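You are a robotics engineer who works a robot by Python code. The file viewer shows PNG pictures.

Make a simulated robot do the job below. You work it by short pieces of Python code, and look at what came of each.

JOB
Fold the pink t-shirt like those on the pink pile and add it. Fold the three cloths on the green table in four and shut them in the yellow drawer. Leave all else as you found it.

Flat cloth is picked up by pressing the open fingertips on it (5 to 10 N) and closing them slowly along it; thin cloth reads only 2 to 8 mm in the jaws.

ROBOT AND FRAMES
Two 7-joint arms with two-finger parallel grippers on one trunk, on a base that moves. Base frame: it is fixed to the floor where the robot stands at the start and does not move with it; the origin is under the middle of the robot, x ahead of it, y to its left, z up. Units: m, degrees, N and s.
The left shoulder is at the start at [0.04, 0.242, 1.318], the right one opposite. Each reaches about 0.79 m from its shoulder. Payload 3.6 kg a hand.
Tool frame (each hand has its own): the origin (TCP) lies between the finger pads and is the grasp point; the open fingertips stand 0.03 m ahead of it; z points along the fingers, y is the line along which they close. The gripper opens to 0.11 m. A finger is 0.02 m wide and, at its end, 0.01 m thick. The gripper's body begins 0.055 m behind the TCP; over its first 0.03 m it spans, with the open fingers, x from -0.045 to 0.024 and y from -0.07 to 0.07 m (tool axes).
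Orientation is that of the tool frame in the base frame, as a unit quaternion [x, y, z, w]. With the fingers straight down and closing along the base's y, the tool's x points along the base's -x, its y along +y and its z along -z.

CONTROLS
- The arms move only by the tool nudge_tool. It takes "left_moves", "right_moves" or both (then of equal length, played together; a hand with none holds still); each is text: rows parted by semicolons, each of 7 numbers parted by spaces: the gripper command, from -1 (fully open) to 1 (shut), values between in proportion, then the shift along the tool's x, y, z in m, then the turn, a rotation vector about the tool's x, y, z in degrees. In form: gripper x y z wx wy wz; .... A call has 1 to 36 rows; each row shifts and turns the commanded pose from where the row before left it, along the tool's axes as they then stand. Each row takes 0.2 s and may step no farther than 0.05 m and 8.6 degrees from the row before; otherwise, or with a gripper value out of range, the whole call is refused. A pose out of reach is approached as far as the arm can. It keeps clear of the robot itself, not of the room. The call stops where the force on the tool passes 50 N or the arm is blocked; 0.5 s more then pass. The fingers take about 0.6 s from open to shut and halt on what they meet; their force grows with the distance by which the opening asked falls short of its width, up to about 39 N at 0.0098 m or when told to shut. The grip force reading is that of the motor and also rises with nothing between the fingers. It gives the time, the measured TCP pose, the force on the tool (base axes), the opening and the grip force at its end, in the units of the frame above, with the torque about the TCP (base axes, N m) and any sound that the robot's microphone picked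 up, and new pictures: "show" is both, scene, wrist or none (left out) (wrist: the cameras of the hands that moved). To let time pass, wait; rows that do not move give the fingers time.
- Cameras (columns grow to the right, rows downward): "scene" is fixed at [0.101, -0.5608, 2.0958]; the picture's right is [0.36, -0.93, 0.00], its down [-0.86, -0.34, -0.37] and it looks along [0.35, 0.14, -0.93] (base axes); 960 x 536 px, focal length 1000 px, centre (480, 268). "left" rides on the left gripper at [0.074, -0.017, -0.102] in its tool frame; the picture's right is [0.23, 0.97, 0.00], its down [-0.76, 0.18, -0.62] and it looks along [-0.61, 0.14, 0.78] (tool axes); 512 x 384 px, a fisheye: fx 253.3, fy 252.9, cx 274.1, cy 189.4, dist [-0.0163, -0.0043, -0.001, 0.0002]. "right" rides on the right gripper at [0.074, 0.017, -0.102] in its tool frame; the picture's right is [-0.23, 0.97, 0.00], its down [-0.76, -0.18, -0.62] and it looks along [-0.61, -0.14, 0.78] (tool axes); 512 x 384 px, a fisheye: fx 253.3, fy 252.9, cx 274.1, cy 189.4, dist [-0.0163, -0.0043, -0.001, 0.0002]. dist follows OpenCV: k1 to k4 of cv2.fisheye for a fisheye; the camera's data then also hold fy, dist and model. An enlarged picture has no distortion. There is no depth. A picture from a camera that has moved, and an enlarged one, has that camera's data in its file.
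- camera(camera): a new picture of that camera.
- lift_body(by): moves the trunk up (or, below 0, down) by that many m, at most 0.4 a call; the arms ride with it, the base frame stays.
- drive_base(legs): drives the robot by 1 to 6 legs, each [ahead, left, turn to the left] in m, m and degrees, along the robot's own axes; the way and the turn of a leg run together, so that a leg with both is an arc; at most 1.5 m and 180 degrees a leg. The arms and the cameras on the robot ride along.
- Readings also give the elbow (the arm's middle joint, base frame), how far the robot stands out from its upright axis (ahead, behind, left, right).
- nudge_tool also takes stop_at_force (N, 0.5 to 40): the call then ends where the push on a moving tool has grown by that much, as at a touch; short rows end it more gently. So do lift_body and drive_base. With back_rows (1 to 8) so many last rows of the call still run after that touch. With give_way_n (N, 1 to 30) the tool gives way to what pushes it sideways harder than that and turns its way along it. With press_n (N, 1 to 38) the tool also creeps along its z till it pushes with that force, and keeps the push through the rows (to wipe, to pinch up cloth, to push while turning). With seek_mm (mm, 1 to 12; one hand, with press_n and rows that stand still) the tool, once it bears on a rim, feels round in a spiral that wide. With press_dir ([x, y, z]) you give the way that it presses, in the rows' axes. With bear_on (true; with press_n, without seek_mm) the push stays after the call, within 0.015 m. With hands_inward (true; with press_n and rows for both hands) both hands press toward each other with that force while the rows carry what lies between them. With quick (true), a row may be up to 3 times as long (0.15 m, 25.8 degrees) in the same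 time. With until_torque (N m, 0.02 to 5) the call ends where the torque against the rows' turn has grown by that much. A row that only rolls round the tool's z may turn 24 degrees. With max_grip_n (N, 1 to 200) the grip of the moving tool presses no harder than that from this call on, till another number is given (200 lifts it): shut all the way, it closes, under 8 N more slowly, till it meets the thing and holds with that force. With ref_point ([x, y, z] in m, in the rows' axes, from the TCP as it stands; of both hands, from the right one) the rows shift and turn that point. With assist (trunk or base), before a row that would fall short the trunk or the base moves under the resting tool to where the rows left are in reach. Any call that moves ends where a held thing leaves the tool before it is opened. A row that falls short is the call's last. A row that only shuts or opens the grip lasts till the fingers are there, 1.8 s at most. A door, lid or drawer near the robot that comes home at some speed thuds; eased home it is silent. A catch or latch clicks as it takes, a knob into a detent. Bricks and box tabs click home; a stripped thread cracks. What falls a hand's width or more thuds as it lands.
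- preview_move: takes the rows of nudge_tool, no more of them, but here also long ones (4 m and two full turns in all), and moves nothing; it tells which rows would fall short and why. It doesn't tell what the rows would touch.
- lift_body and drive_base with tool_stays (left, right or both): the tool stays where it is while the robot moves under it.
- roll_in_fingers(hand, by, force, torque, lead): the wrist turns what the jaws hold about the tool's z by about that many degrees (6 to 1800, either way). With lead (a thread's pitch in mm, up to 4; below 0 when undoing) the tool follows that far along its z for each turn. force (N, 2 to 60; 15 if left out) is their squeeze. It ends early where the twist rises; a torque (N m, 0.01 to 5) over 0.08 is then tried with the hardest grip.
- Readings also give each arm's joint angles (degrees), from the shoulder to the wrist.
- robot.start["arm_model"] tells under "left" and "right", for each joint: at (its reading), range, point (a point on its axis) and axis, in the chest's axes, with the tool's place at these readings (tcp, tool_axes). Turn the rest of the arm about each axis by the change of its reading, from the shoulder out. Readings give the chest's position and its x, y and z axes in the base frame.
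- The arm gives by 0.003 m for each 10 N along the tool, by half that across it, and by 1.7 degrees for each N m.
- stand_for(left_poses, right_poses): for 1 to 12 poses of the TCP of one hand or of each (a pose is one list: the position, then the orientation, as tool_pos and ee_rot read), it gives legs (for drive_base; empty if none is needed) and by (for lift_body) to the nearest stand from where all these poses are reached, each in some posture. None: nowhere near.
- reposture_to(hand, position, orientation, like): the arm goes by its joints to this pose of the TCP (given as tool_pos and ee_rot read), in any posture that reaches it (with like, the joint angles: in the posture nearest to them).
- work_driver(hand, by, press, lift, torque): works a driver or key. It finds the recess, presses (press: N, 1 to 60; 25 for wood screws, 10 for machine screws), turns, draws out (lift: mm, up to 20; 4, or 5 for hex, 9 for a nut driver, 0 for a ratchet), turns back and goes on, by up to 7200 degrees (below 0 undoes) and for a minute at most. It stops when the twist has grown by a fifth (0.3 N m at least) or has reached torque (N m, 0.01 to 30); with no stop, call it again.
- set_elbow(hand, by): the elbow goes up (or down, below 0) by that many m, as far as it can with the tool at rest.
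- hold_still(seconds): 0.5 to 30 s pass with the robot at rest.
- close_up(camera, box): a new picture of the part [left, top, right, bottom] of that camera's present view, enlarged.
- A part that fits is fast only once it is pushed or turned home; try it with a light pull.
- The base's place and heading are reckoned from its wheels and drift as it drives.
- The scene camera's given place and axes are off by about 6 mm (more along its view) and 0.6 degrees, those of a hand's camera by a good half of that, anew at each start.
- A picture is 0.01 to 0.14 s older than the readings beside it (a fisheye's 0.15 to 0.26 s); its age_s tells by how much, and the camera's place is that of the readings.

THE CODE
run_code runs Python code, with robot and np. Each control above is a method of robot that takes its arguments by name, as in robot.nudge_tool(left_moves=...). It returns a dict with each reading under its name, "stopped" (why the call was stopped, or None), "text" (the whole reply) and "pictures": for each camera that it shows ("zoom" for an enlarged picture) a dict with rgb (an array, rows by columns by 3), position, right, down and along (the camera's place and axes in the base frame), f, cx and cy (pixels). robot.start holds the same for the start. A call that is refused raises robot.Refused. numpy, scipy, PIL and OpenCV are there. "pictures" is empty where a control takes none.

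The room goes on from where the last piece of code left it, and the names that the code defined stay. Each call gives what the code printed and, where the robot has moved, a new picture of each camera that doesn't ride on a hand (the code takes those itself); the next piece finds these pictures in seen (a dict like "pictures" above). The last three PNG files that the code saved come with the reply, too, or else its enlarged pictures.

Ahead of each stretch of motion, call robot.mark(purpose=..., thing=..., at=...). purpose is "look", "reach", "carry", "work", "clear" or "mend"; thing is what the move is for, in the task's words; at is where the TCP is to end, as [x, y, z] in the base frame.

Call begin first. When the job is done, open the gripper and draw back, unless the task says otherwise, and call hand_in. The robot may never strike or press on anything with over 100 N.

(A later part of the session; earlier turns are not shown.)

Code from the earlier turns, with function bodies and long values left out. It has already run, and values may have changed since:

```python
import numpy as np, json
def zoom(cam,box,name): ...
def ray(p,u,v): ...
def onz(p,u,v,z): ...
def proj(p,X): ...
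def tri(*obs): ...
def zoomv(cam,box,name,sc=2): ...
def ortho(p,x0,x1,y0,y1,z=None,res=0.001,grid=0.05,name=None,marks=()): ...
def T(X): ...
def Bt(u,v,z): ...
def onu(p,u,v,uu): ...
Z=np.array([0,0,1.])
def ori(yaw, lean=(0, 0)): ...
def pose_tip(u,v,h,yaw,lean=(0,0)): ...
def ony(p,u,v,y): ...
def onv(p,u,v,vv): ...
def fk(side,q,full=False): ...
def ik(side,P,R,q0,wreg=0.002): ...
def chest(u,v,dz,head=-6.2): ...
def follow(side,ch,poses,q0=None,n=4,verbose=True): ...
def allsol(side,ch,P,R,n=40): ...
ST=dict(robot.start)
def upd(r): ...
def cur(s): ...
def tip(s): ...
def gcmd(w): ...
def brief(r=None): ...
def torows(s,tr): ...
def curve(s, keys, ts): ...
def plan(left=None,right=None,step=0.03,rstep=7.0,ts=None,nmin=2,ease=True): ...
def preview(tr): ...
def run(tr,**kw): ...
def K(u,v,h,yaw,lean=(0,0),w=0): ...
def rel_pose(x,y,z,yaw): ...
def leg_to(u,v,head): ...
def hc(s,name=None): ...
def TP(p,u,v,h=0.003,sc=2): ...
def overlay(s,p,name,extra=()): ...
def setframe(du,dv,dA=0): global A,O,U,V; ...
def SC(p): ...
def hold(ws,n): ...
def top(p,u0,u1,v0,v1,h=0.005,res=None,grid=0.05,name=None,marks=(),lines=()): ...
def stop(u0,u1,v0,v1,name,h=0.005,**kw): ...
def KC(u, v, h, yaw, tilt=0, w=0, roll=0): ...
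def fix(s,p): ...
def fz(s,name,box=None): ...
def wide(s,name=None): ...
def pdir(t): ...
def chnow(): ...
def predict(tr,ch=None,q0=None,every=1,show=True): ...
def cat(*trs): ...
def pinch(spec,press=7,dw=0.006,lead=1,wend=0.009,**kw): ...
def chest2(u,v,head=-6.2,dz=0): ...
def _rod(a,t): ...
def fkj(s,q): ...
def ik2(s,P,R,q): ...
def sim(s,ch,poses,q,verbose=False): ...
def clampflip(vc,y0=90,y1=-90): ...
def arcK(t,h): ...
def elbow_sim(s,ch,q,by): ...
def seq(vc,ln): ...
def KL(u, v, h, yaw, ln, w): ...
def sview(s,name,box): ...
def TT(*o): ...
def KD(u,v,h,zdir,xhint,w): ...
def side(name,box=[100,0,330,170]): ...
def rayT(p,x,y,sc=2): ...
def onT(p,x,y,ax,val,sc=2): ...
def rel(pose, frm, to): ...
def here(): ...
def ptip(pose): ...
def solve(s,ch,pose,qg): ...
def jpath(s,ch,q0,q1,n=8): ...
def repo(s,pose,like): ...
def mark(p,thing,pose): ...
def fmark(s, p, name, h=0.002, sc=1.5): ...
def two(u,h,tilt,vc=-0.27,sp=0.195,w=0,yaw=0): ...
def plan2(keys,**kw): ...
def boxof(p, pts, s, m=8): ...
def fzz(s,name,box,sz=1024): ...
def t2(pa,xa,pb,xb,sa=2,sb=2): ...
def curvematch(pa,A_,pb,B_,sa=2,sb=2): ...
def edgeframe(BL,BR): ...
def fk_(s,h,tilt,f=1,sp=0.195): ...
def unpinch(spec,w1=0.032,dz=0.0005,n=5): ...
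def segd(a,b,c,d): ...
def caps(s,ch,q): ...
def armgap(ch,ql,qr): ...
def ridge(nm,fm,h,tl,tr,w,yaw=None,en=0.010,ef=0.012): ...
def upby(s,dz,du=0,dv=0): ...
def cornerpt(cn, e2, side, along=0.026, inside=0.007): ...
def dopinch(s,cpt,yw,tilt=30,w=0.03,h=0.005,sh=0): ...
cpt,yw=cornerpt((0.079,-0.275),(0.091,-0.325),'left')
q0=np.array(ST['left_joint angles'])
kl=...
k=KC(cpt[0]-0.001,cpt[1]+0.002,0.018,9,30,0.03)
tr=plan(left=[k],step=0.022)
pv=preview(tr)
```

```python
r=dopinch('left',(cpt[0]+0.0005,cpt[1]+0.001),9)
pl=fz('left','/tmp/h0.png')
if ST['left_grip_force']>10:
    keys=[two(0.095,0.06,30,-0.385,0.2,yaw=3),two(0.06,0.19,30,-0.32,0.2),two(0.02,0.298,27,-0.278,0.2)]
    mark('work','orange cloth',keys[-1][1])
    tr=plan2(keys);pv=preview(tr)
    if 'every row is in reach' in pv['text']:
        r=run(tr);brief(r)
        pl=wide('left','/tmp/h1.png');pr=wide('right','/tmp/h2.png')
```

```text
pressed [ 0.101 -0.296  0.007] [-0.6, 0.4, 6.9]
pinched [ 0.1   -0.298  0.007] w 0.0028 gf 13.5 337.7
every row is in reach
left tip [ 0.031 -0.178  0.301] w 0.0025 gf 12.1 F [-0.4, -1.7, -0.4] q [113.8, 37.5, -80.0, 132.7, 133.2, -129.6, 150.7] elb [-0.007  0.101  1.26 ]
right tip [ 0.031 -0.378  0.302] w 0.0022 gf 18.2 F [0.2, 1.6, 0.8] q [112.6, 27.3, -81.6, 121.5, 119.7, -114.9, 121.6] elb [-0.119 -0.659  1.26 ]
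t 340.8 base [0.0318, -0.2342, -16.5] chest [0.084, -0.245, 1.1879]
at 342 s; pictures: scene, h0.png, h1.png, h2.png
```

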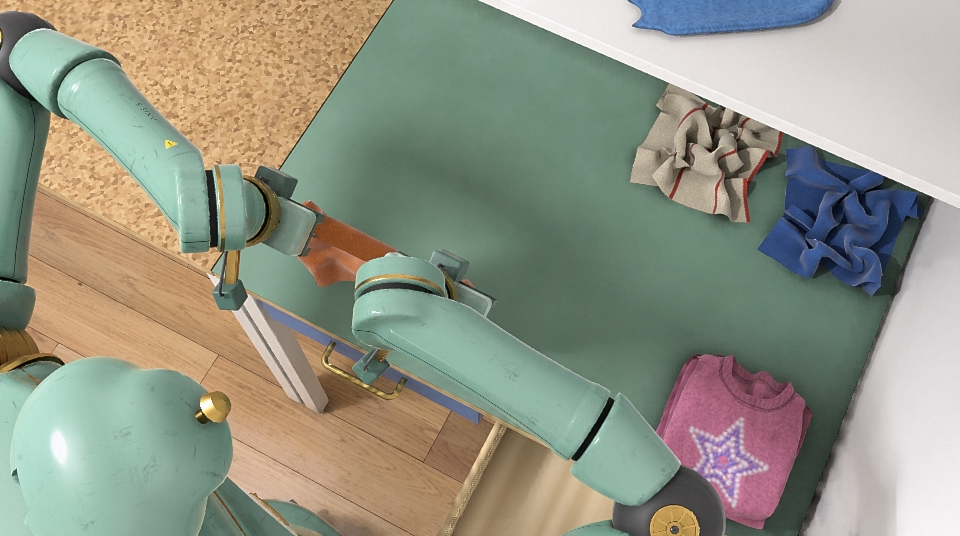

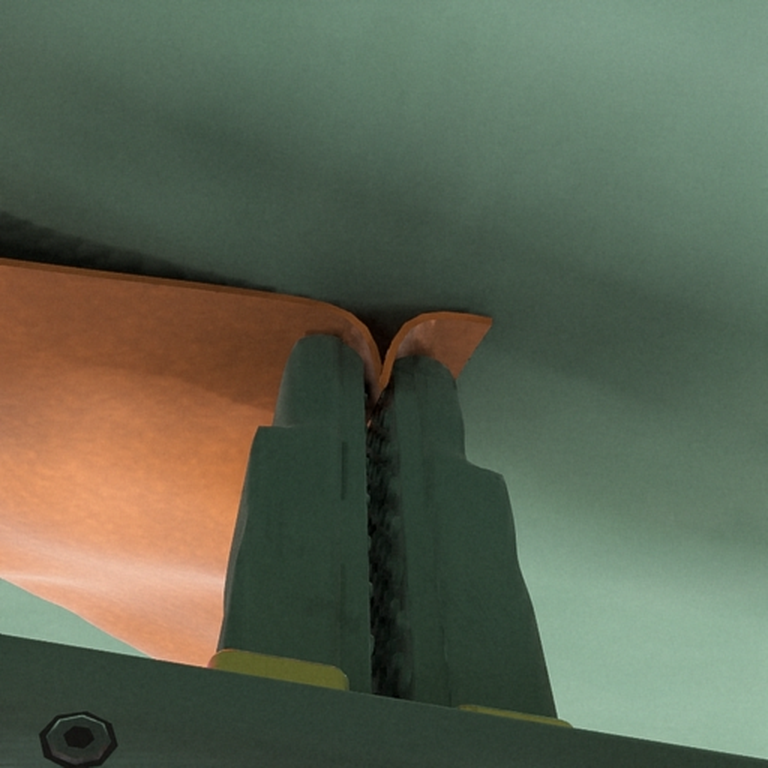

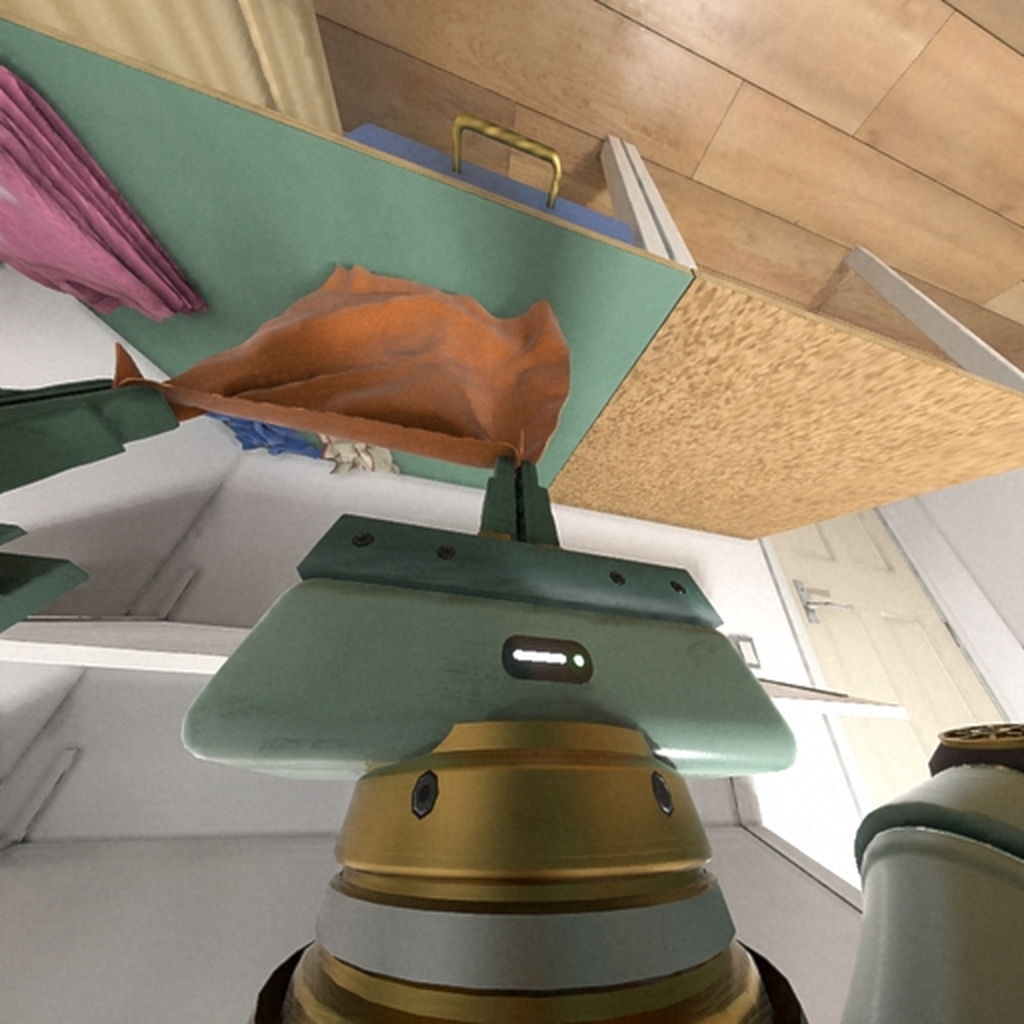

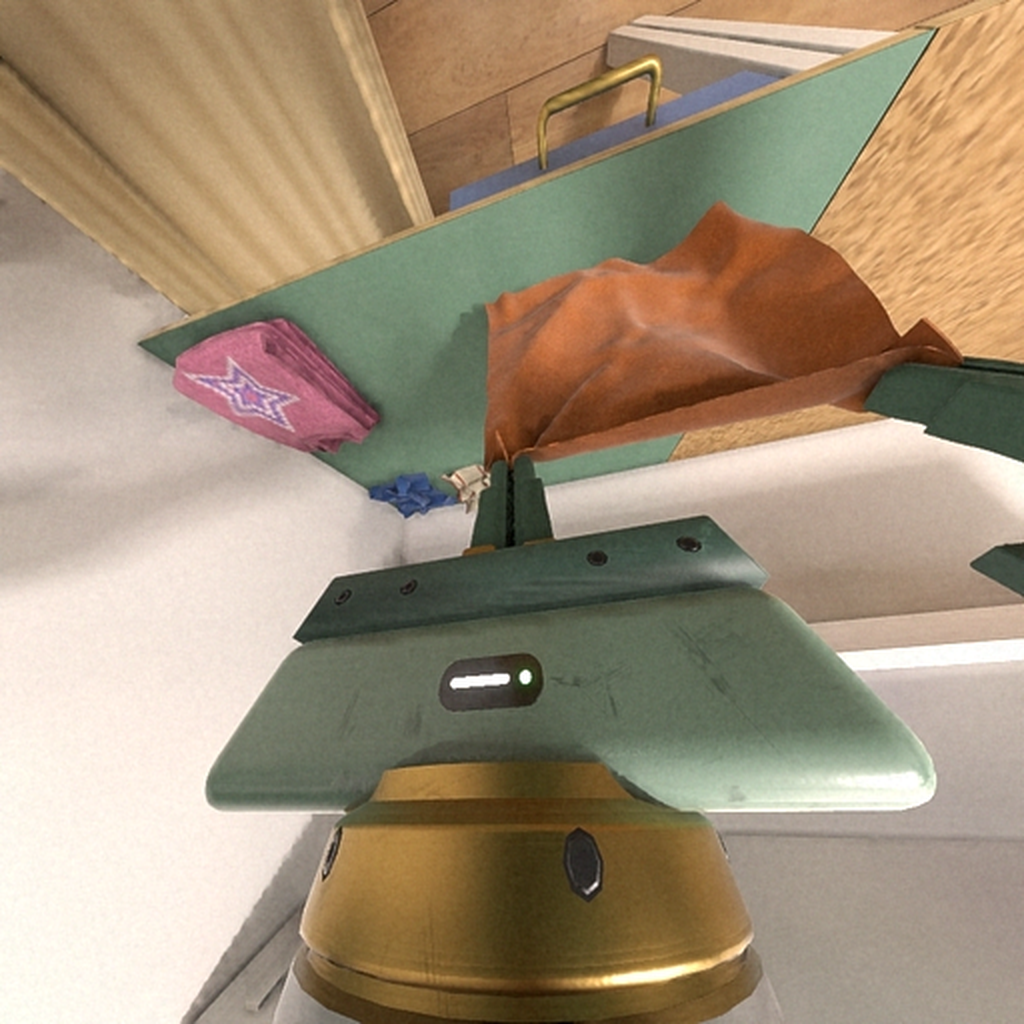

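```python
def iron(sp,vc=-0.277,uend=0.218,hend=0.11,htop=0.283):
    k1=[two(-0.06,htop,10,vc,sp),two(-0.065,0.175,9,vc,sp),two(-0.02,0.115,10,vc,sp),two(0.08,0.075,12,vc,sp),two(0.17,0.09,18,vc,sp),two(uend,hend,22,vc,sp)]
    return k1,plan2(k1,ts=[0,.17,.37,.51,.72,.89,1],step=0.021)
keys,tr=iron(0.196);mark('work','orange cloth',keys[-1][1]);print(len(tr['left']))
pv=preview(tr)
if 'every row is in reach' in pv['text']:
    r=run(tr);brief(r)
    pl=wide('left','/tmp/h1.png');pr=wide('right','/tmp/h2.png')
    zz=stop(-0.03,0.3,-0.45,-0.08,'/tmp/t1.png',0.003)
```

```text
26
every row is in reach
left tip [ 0.228 -0.178  0.113] w 0.0025 gf 12.2 F [-0.1, -0.4, -0.6] q [83.2, 32.3, -80.3, 89.9, 87.5, -100.0, 98.5] elb [0.005 0.074 1.118]
right tip [ 0.228 -0.375  0.114] w 0.0022 gf 17.5 F [-0.1, 0.3, 0.8] q [85.4, 8.2, -81.1, 65.8, 86.1, -90.4, 74.6] elb [-0.076 -0.564  1.121]
t 347.4 base [0.0318, -0.2342, -16.5] chest [0.0838, -0.2451, 1.1893]
at 348 s; pictures: scene, h1.png, h2.png, t1.png
```

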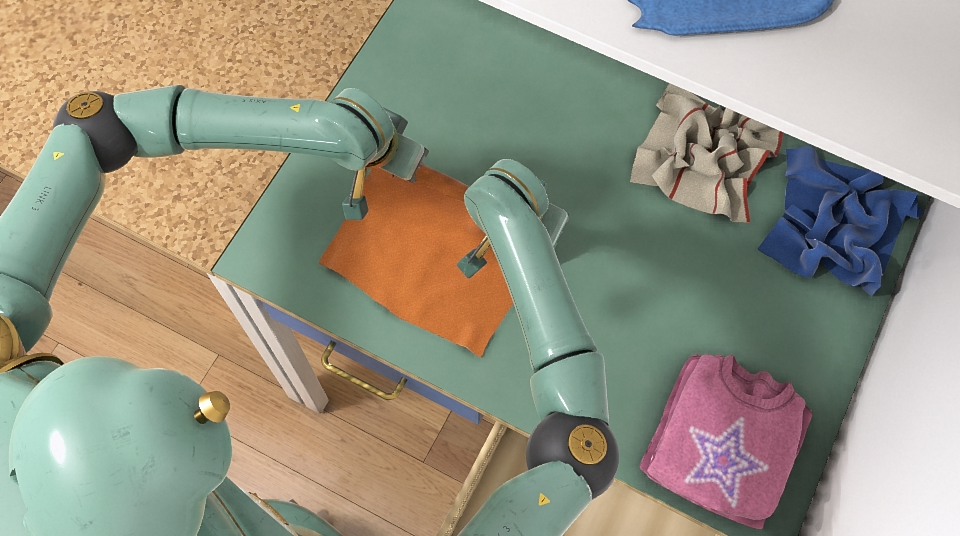

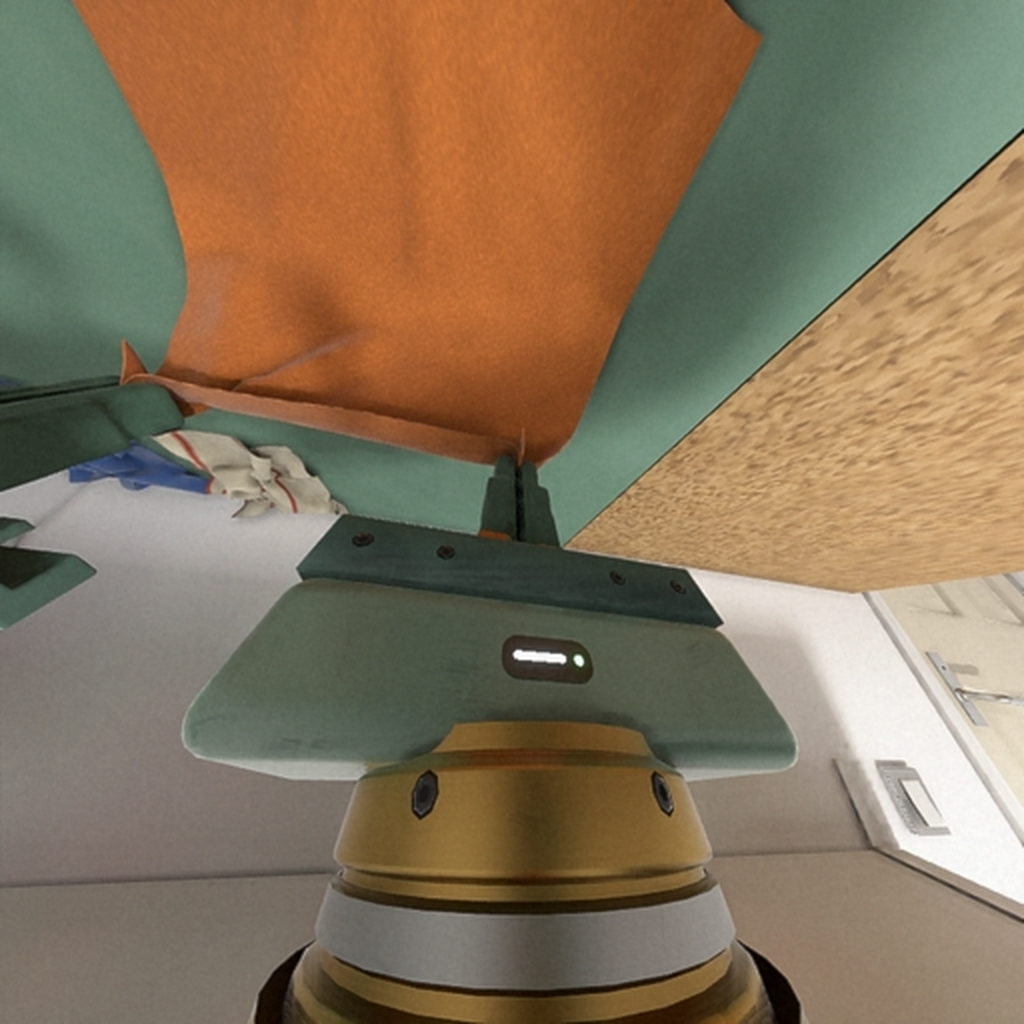

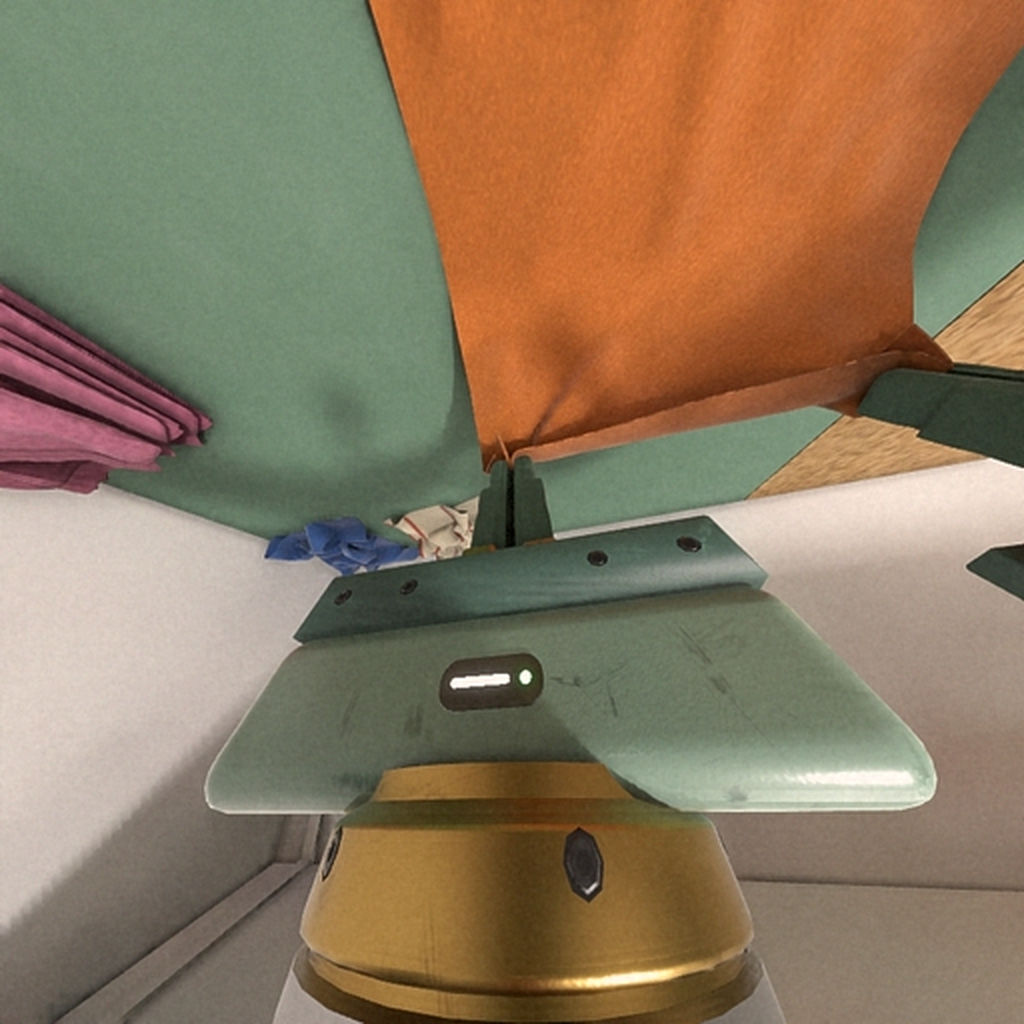

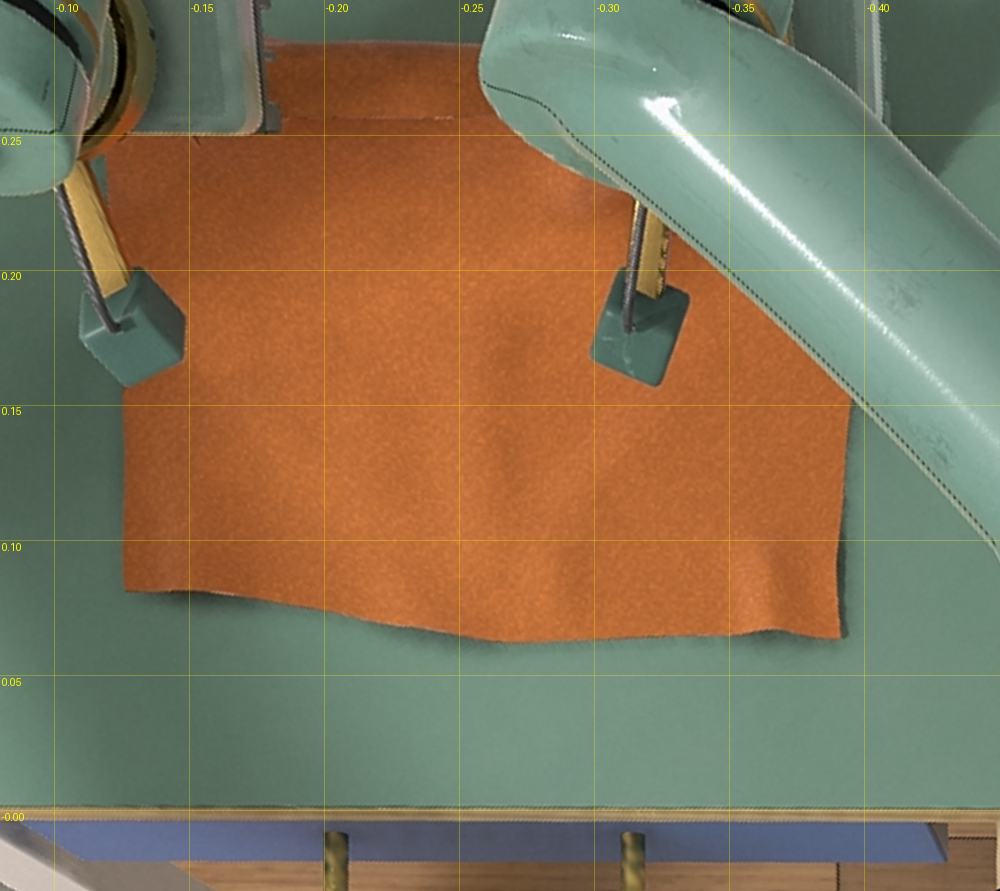

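```python
BL=np.array([0.080,-0.123]);BR=np.array([0.061,-0.388])
Cm,d,n,yw=edgeframe(BL,BR);print(Cm,yw,np.linalg.norm(BL-BR))
keys=[fk_(0.105,0.097,28,0.8,.196),fk_(0.05,0.055,30,1,.196),fk_(0.014,0.024,30,1,.196)]
mark('work','orange cloth',keys[-1][1])
tr=plan2(keys,ts=[0,.35,.72,1],step=0.018);pv=preview(tr)
if 'every row is in reach' in pv['text']:
    r=run(tr);brief(r)
    pl=fz('left','/tmp/h1.png',[170,30,400,260]);pr=fz('right','/tmp/h2.png',[150,30,380,260])
    zz=stop(-0.03,0.3,-0.45,-0.08,'/tmp/t1.png',0.003)
```

```text
[ 0.0705 -0.2555] -4.100981697684617 0.26568025895801894
every row is in reach
left tip [ 0.099 -0.159  0.029] w 0.0025 gf 12.4 F [0.0, -0.1, -0.3] q [67.2, 43.4, -87.9, 120.6, 61.0, -99.5, 118.2] elb [-0.044  0.135  1.06 ]
right tip [ 0.086 -0.354  0.029] w 0.0022 gf 18.7 F [-0.1, -0.2, 1.0] q [73.2, 19.2, -92.9, 104.3, 64.1, -98.0, 114.3] elb [-0.117 -0.616  1.056]
t 350.1 base [0.0318, -0.2342, -16.5] chest [0.0836, -0.2449, 1.1894]
at 350 s; pictures: scene, h1.png, h2.png, t1.png
```

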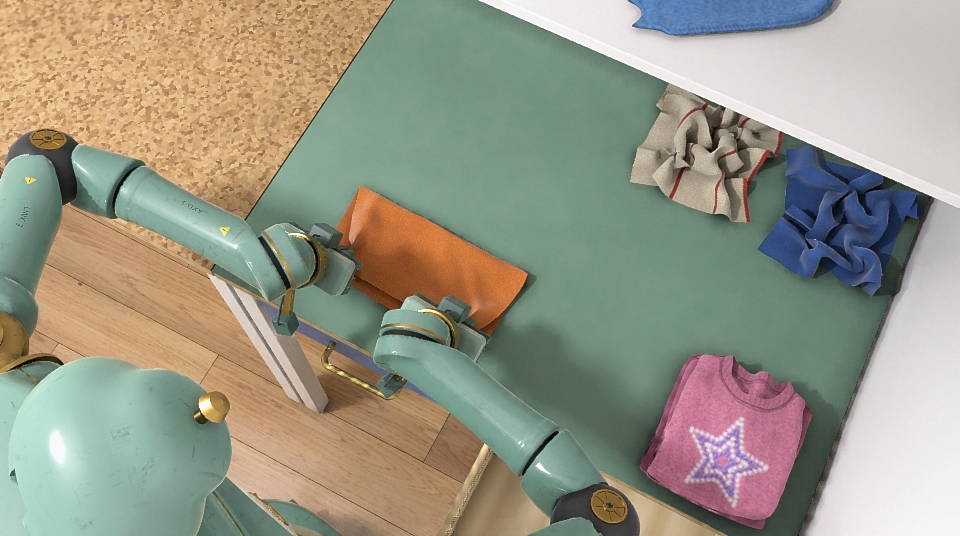

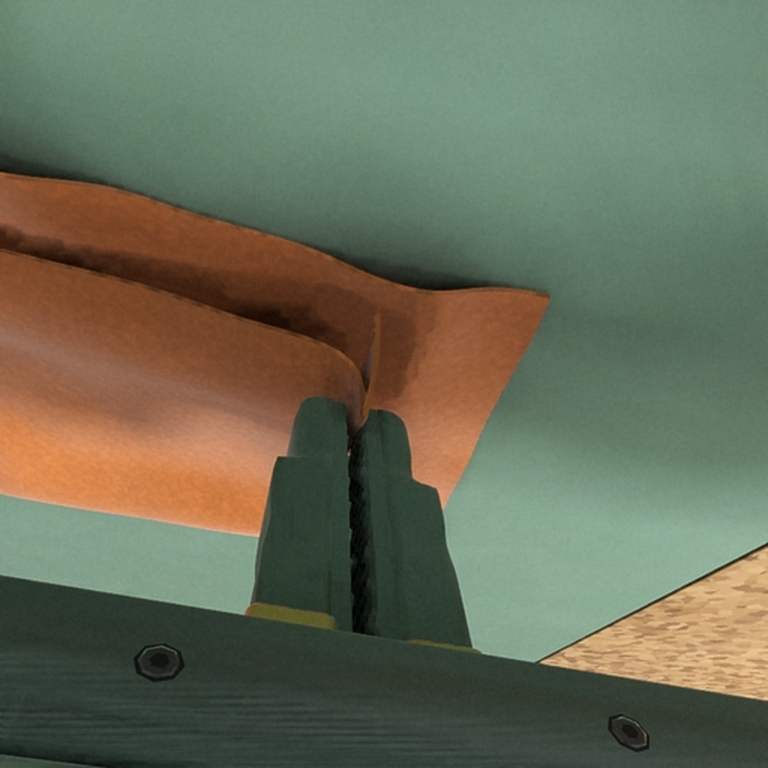

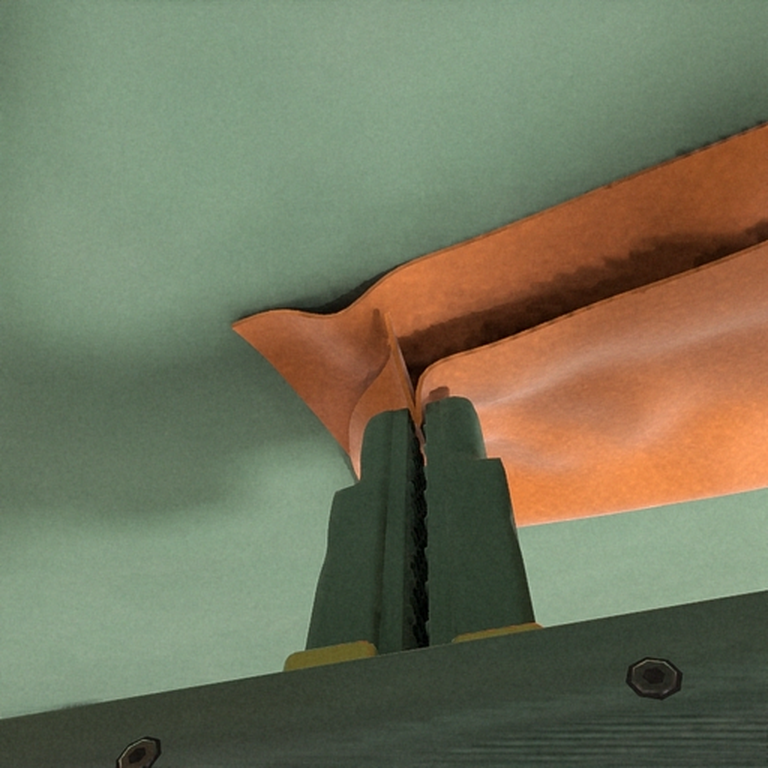

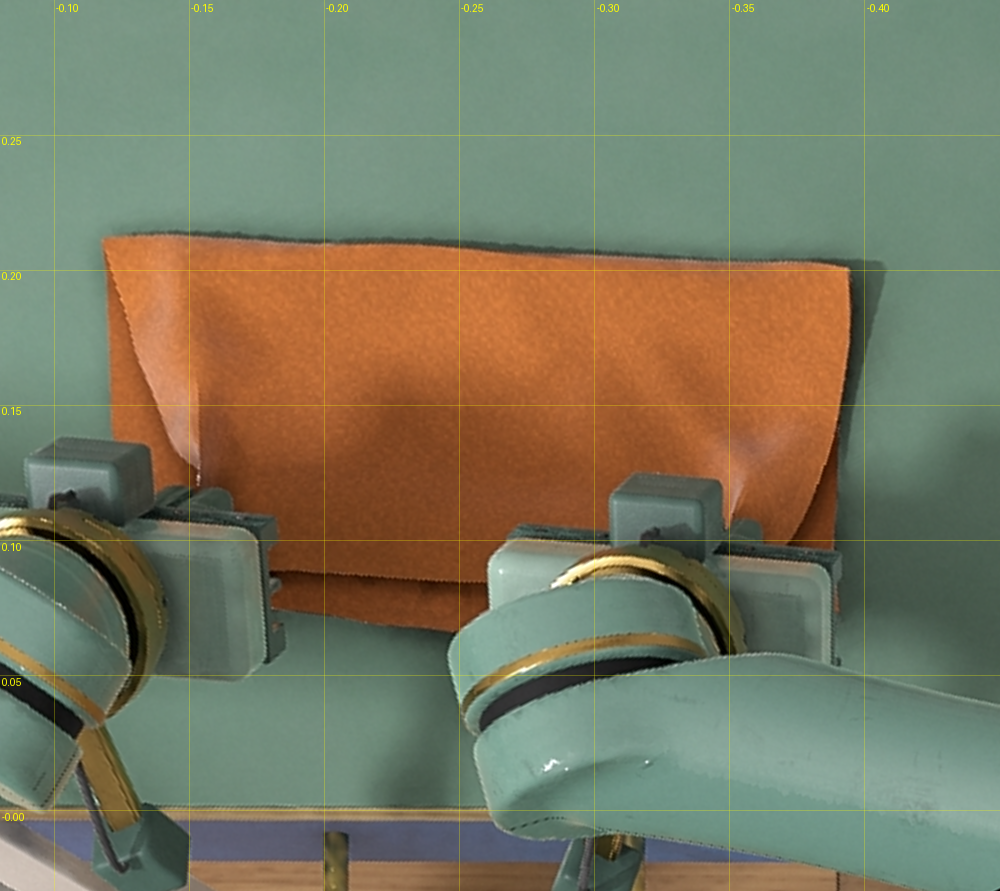

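```python
bl=TP(pl,550,296,0.002,1.5);br=TP(pr,232,326,0.004,1.5);print(bl,br,np.linalg.norm(bl-br))
def land(bl,br,sp=0.196,inw=0.005,ins=0.007,h=0.0038):
    Cm,d,n,yw=edgeframe(bl,br);c=Cm+ins*n
    ks=[two((c+0.002*n)[0],0.015,30,(c+0.002*n)[1],sp+0.002,0,yw),two(c[0],0.009,30,c[1],sp-inw*1.2,0,yw),two(c[0],h,30,c[1],sp-2*inw,0,yw)]
    return {'left':[k[0] for k in ks],'right':[k[1] for k in ks]}
tr=land(bl,br);mark('work','orange cloth',tr['right'][-1])
r=run(tr);brief(r)
pl=fz('left','/tmp/h1.png',[170,30,400,260]);pr=fz('right','/tmp/h2.png',[150,30,380,260])
```

```text
[ 0.072 -0.121] [ 0.058 -0.386] 0.2653695536417093
left tip [ 0.086 -0.162  0.009] w 0.0025 gf 12.4 F [0.2, 0.3, 0.9] q [64.3, 42.0, -89.2, 120.1, 57.6, -100.1, 121.2] elb [-0.048  0.129  1.047]
right tip [ 0.075 -0.347  0.009] w 0.0022 gf 17.8 F [0.0, -0.2, 1.2] q [70.9, 18.8, -94.3, 104.0, 60.6, -96.2, 113.7] elb [-0.122 -0.613  1.045]
t 351.0 base [0.0318, -0.2342, -16.5] chest [0.0837, -0.2449, 1.1894]
at 351 s; pictures: scene, h1.png, h2.png
```

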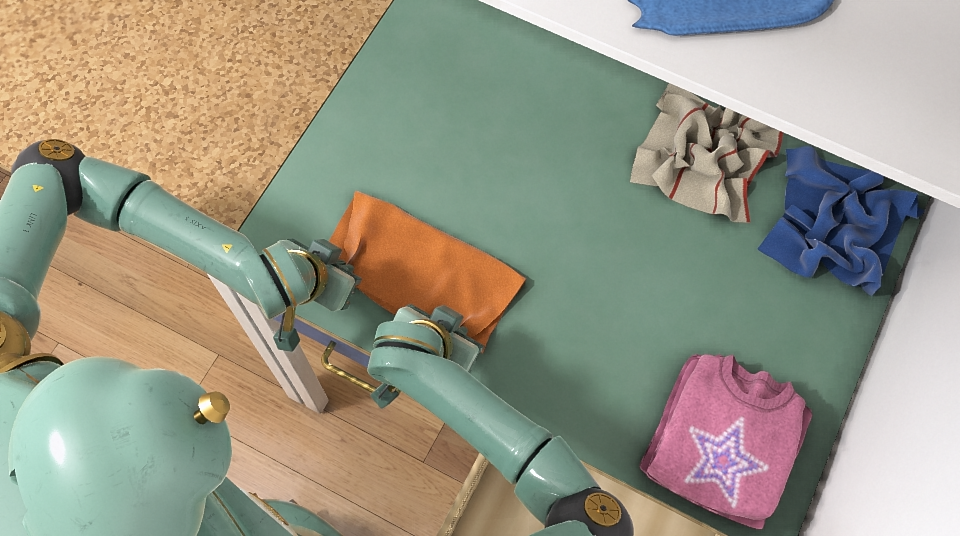

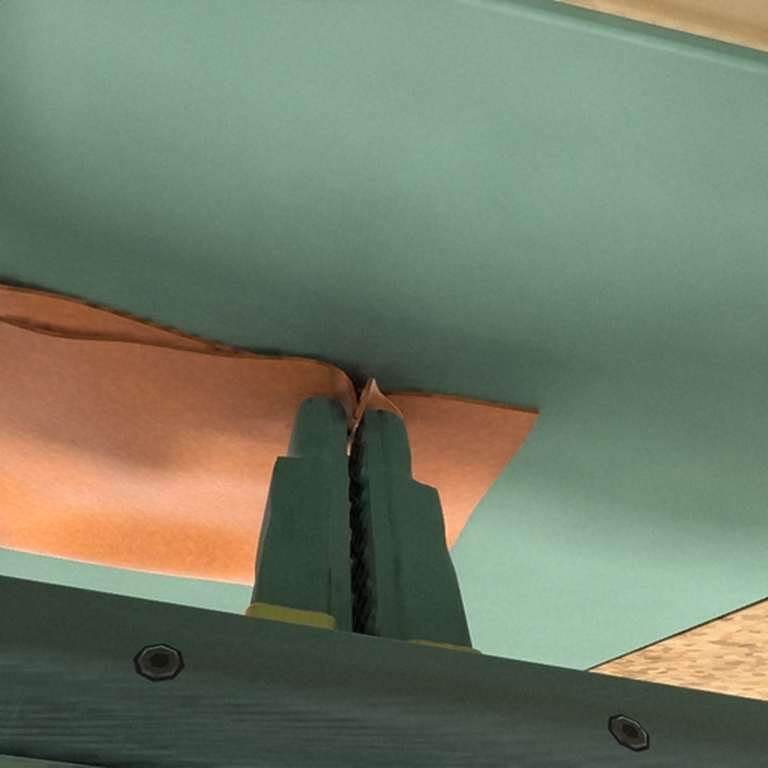

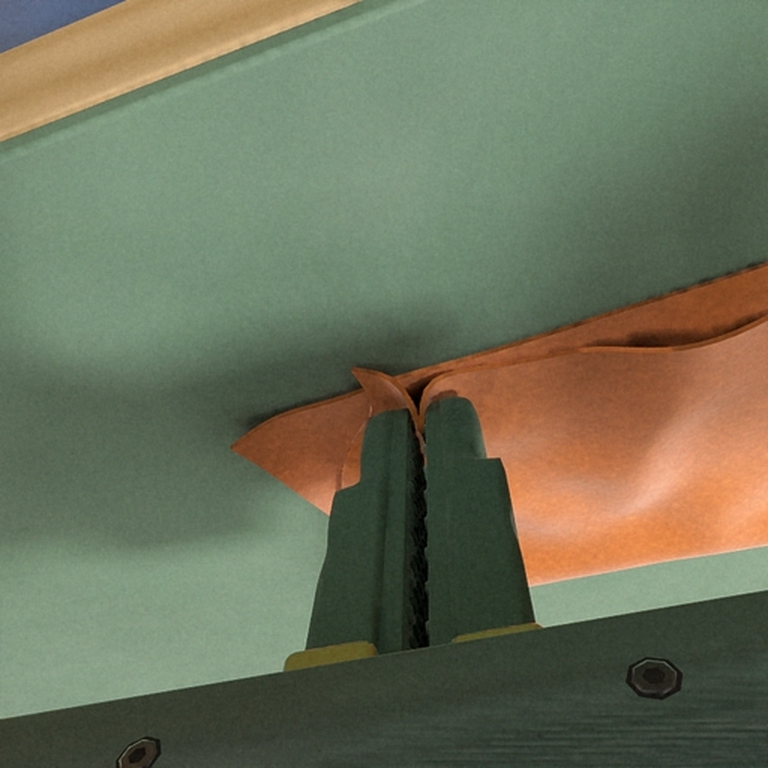

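```python
mark('clear','orange cloth',cur('right')[0])
r=run(unpinch({'left':1.3,'right':-1.3},w1=0.03,dz=0.001));brief(r)
pl=fz('left','/tmp/h1.png',[170,30,400,260]);pr=fz('right','/tmp/h2.png',[150,30,380,260])
zz=stop(-0.03,0.3,-0.45,-0.08,'/tmp/t1.png',0.003)
```

```text
left tip [ 0.087 -0.144  0.008] w 0.0302 gf 0.0 F [-0.2, -0.9, 1.9] q [63.8, 45.5, -89.0, 121.7, 56.0, -97.5, 119.1] elb [-0.056  0.146  1.051]
right tip [ 0.074 -0.366  0.008] w 0.0302 gf 0.2 F [0.1, 0.3, 0.7] q [71.6, 22.0, -95.0, 105.8, 60.1, -94.1, 112.4] elb [-0.128 -0.629  1.049]
t 352.4 base [0.0318, -0.2342, -16.5] chest [0.0836, -0.245, 1.1892]
at 352 s; pictures: scene, h1.png, h2.png, t1.png
```

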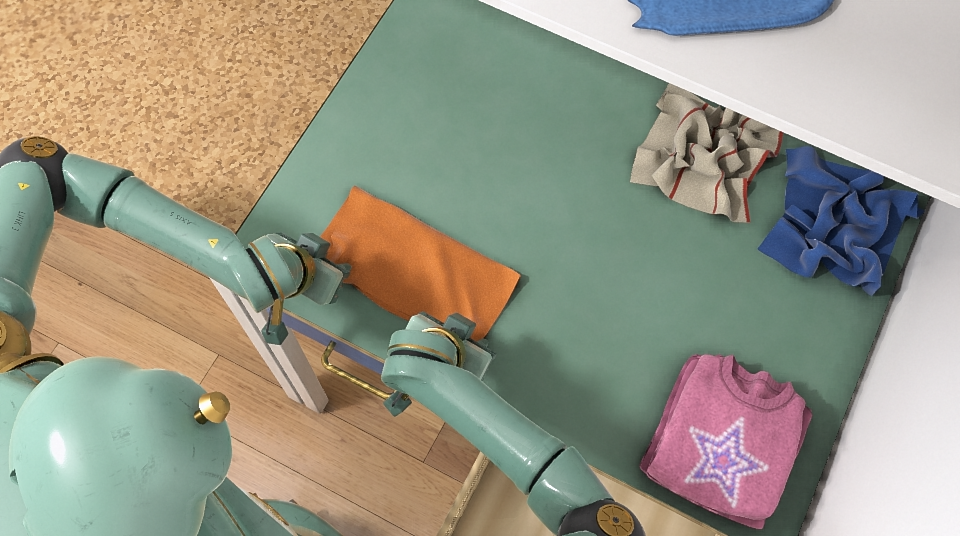

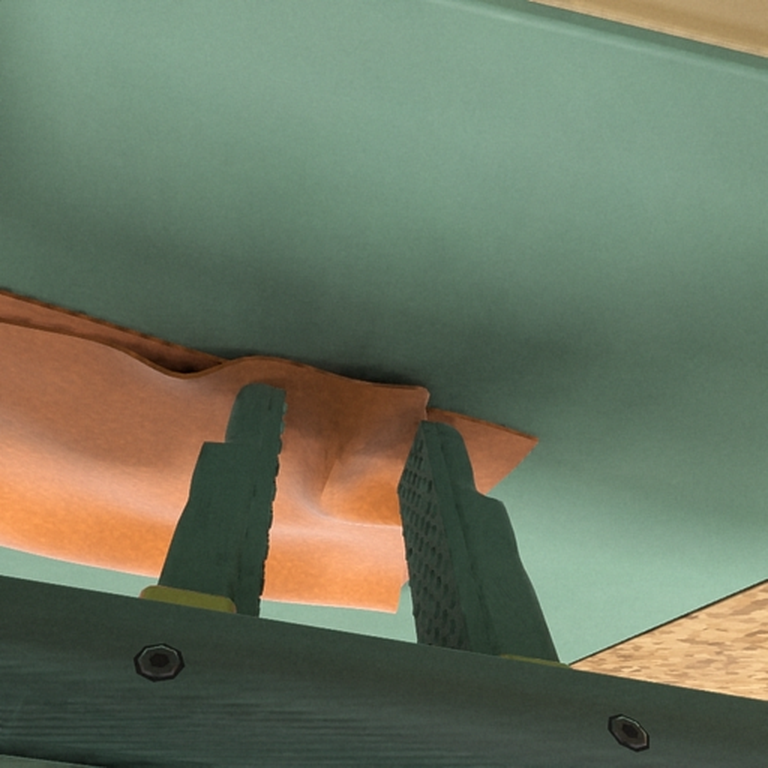

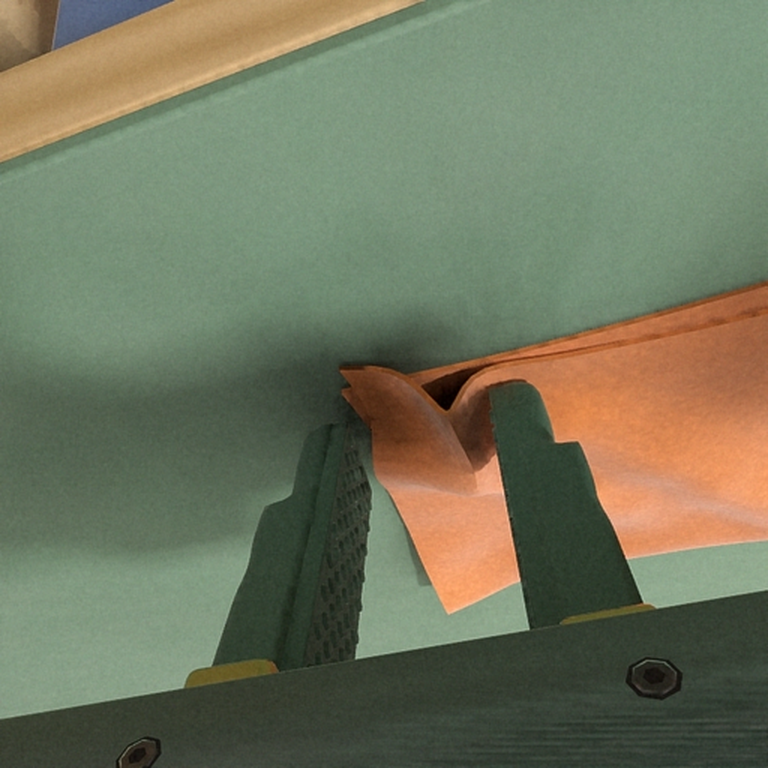

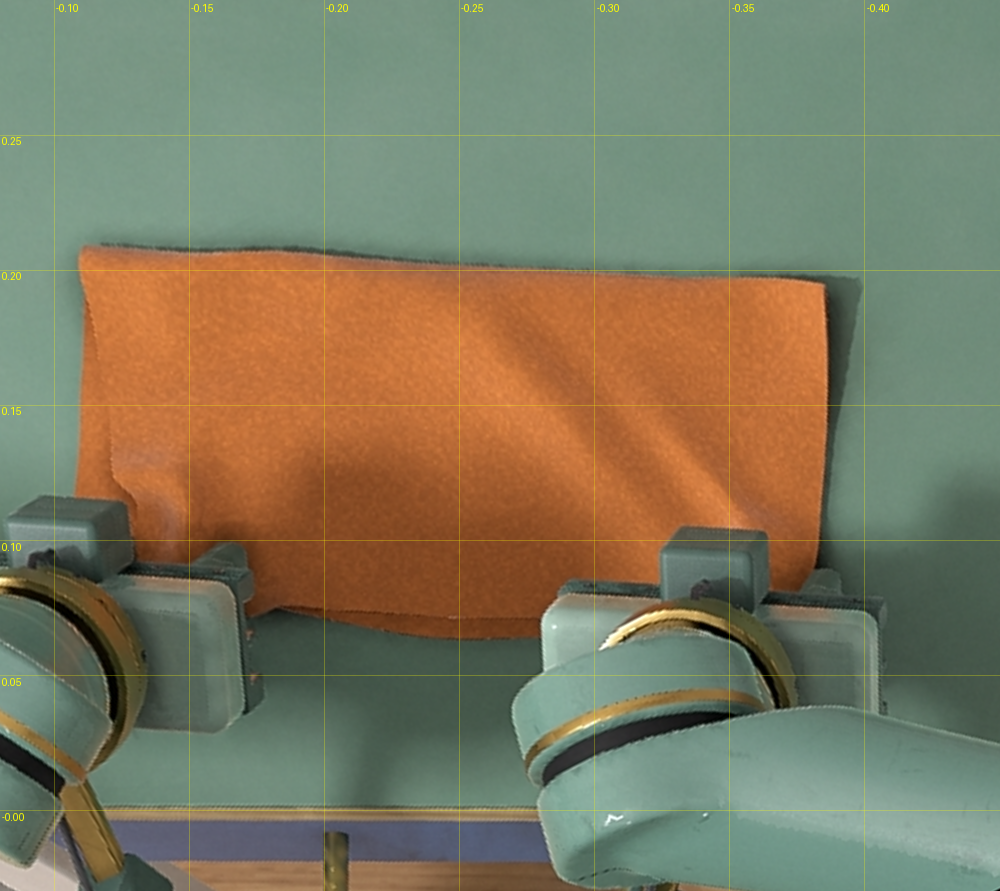

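```python
yw=-3
kl=KC(0.180,-0.252,0.028,yw-180,0,0.036);kr=KC(0.077,-0.247,0.022,yw,22,0.036)
Pl,Rl=cur('left');P,R=cur('right')
tr=plan(left=[(Pl+Z*0.025,Rl,.03),K(0.125,-0.14,0.07,-60,w=.036),K(0.17,-0.185,0.06,-130,w=.036),kl],right=[(P+Z*0.02,R,.03),KC(0.06,-0.36,0.05,-4,29,.036),KC(0.07,-0.30,0.05,-3,26,.036),kr],ts=[0,.08,.38,.69,1],rstep=8.0)
print(len(tr['left']));qq=predict(tr);print(armgap(chnow(),qq['left'],qq['right']));pv=preview(tr)
if 'every row is in reach' in pv['text']:
    mark('reach','orange cloth',kr)
    r=run(tr);brief(r)
    pl=fz('left','/tmp/h1.png',[150,10,420,280]);fmark('left',pl,'/tmp/h1.png',h=0.004)
    pr=fz('right','/tmp/h2.png');fmark('right',pr,'/tmp/h2.png',h=0.003)
    zz=stop(-0.03,0.3,-0.45,-0.08,'/tmp/t1.png',0.003)
```

```text
26
left end q [  74.   13.  -72.   64.   98. -108.  -91.] maxerr [0. 0.] elbow v min -0.024 z 1.06..1.11 u max 0.00 end elbow [ 0.002 -0.024  1.066] wrist end [ 0.18  -0.252  1.049] z max 1.09
right end q [  74.    0.  -92.   86.   75. -100.  112.] maxerr [0. 0.] elbow v min -0.633 z 1.05..1.07 u max -0.09 end elbow [-0.088 -0.516  1.06 ] wrist end [ 0.004 -0.243  1.031] z max 1.05
(np.float64(0.043), 'fore', 'wrist')
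every row is in reach
left tip [ 0.18  -0.252  0.027] w 0.0361 gf 0.0 F [0.0, -0.1, -0.3] q [74.4, 13.4, -73.5, 63.4, 99.2, -107.6, -91.2] elb [ 0.002 -0.024  1.068]
right tip [ 0.087 -0.247  0.026] w 0.0361 gf 0.1 F [-0.1, 0.3, 0.9] q [74.3, 0.4, -91.7, 86.4, 74.7, -99.7, 112.3] elb [-0.089 -0.517  1.059]
t 358.1 base [0.0318, -0.2342, -16.5] chest [0.0838, -0.2449, 1.1891]
at 358 s; pictures: scene, h1.png, h2.png, t1.png
```

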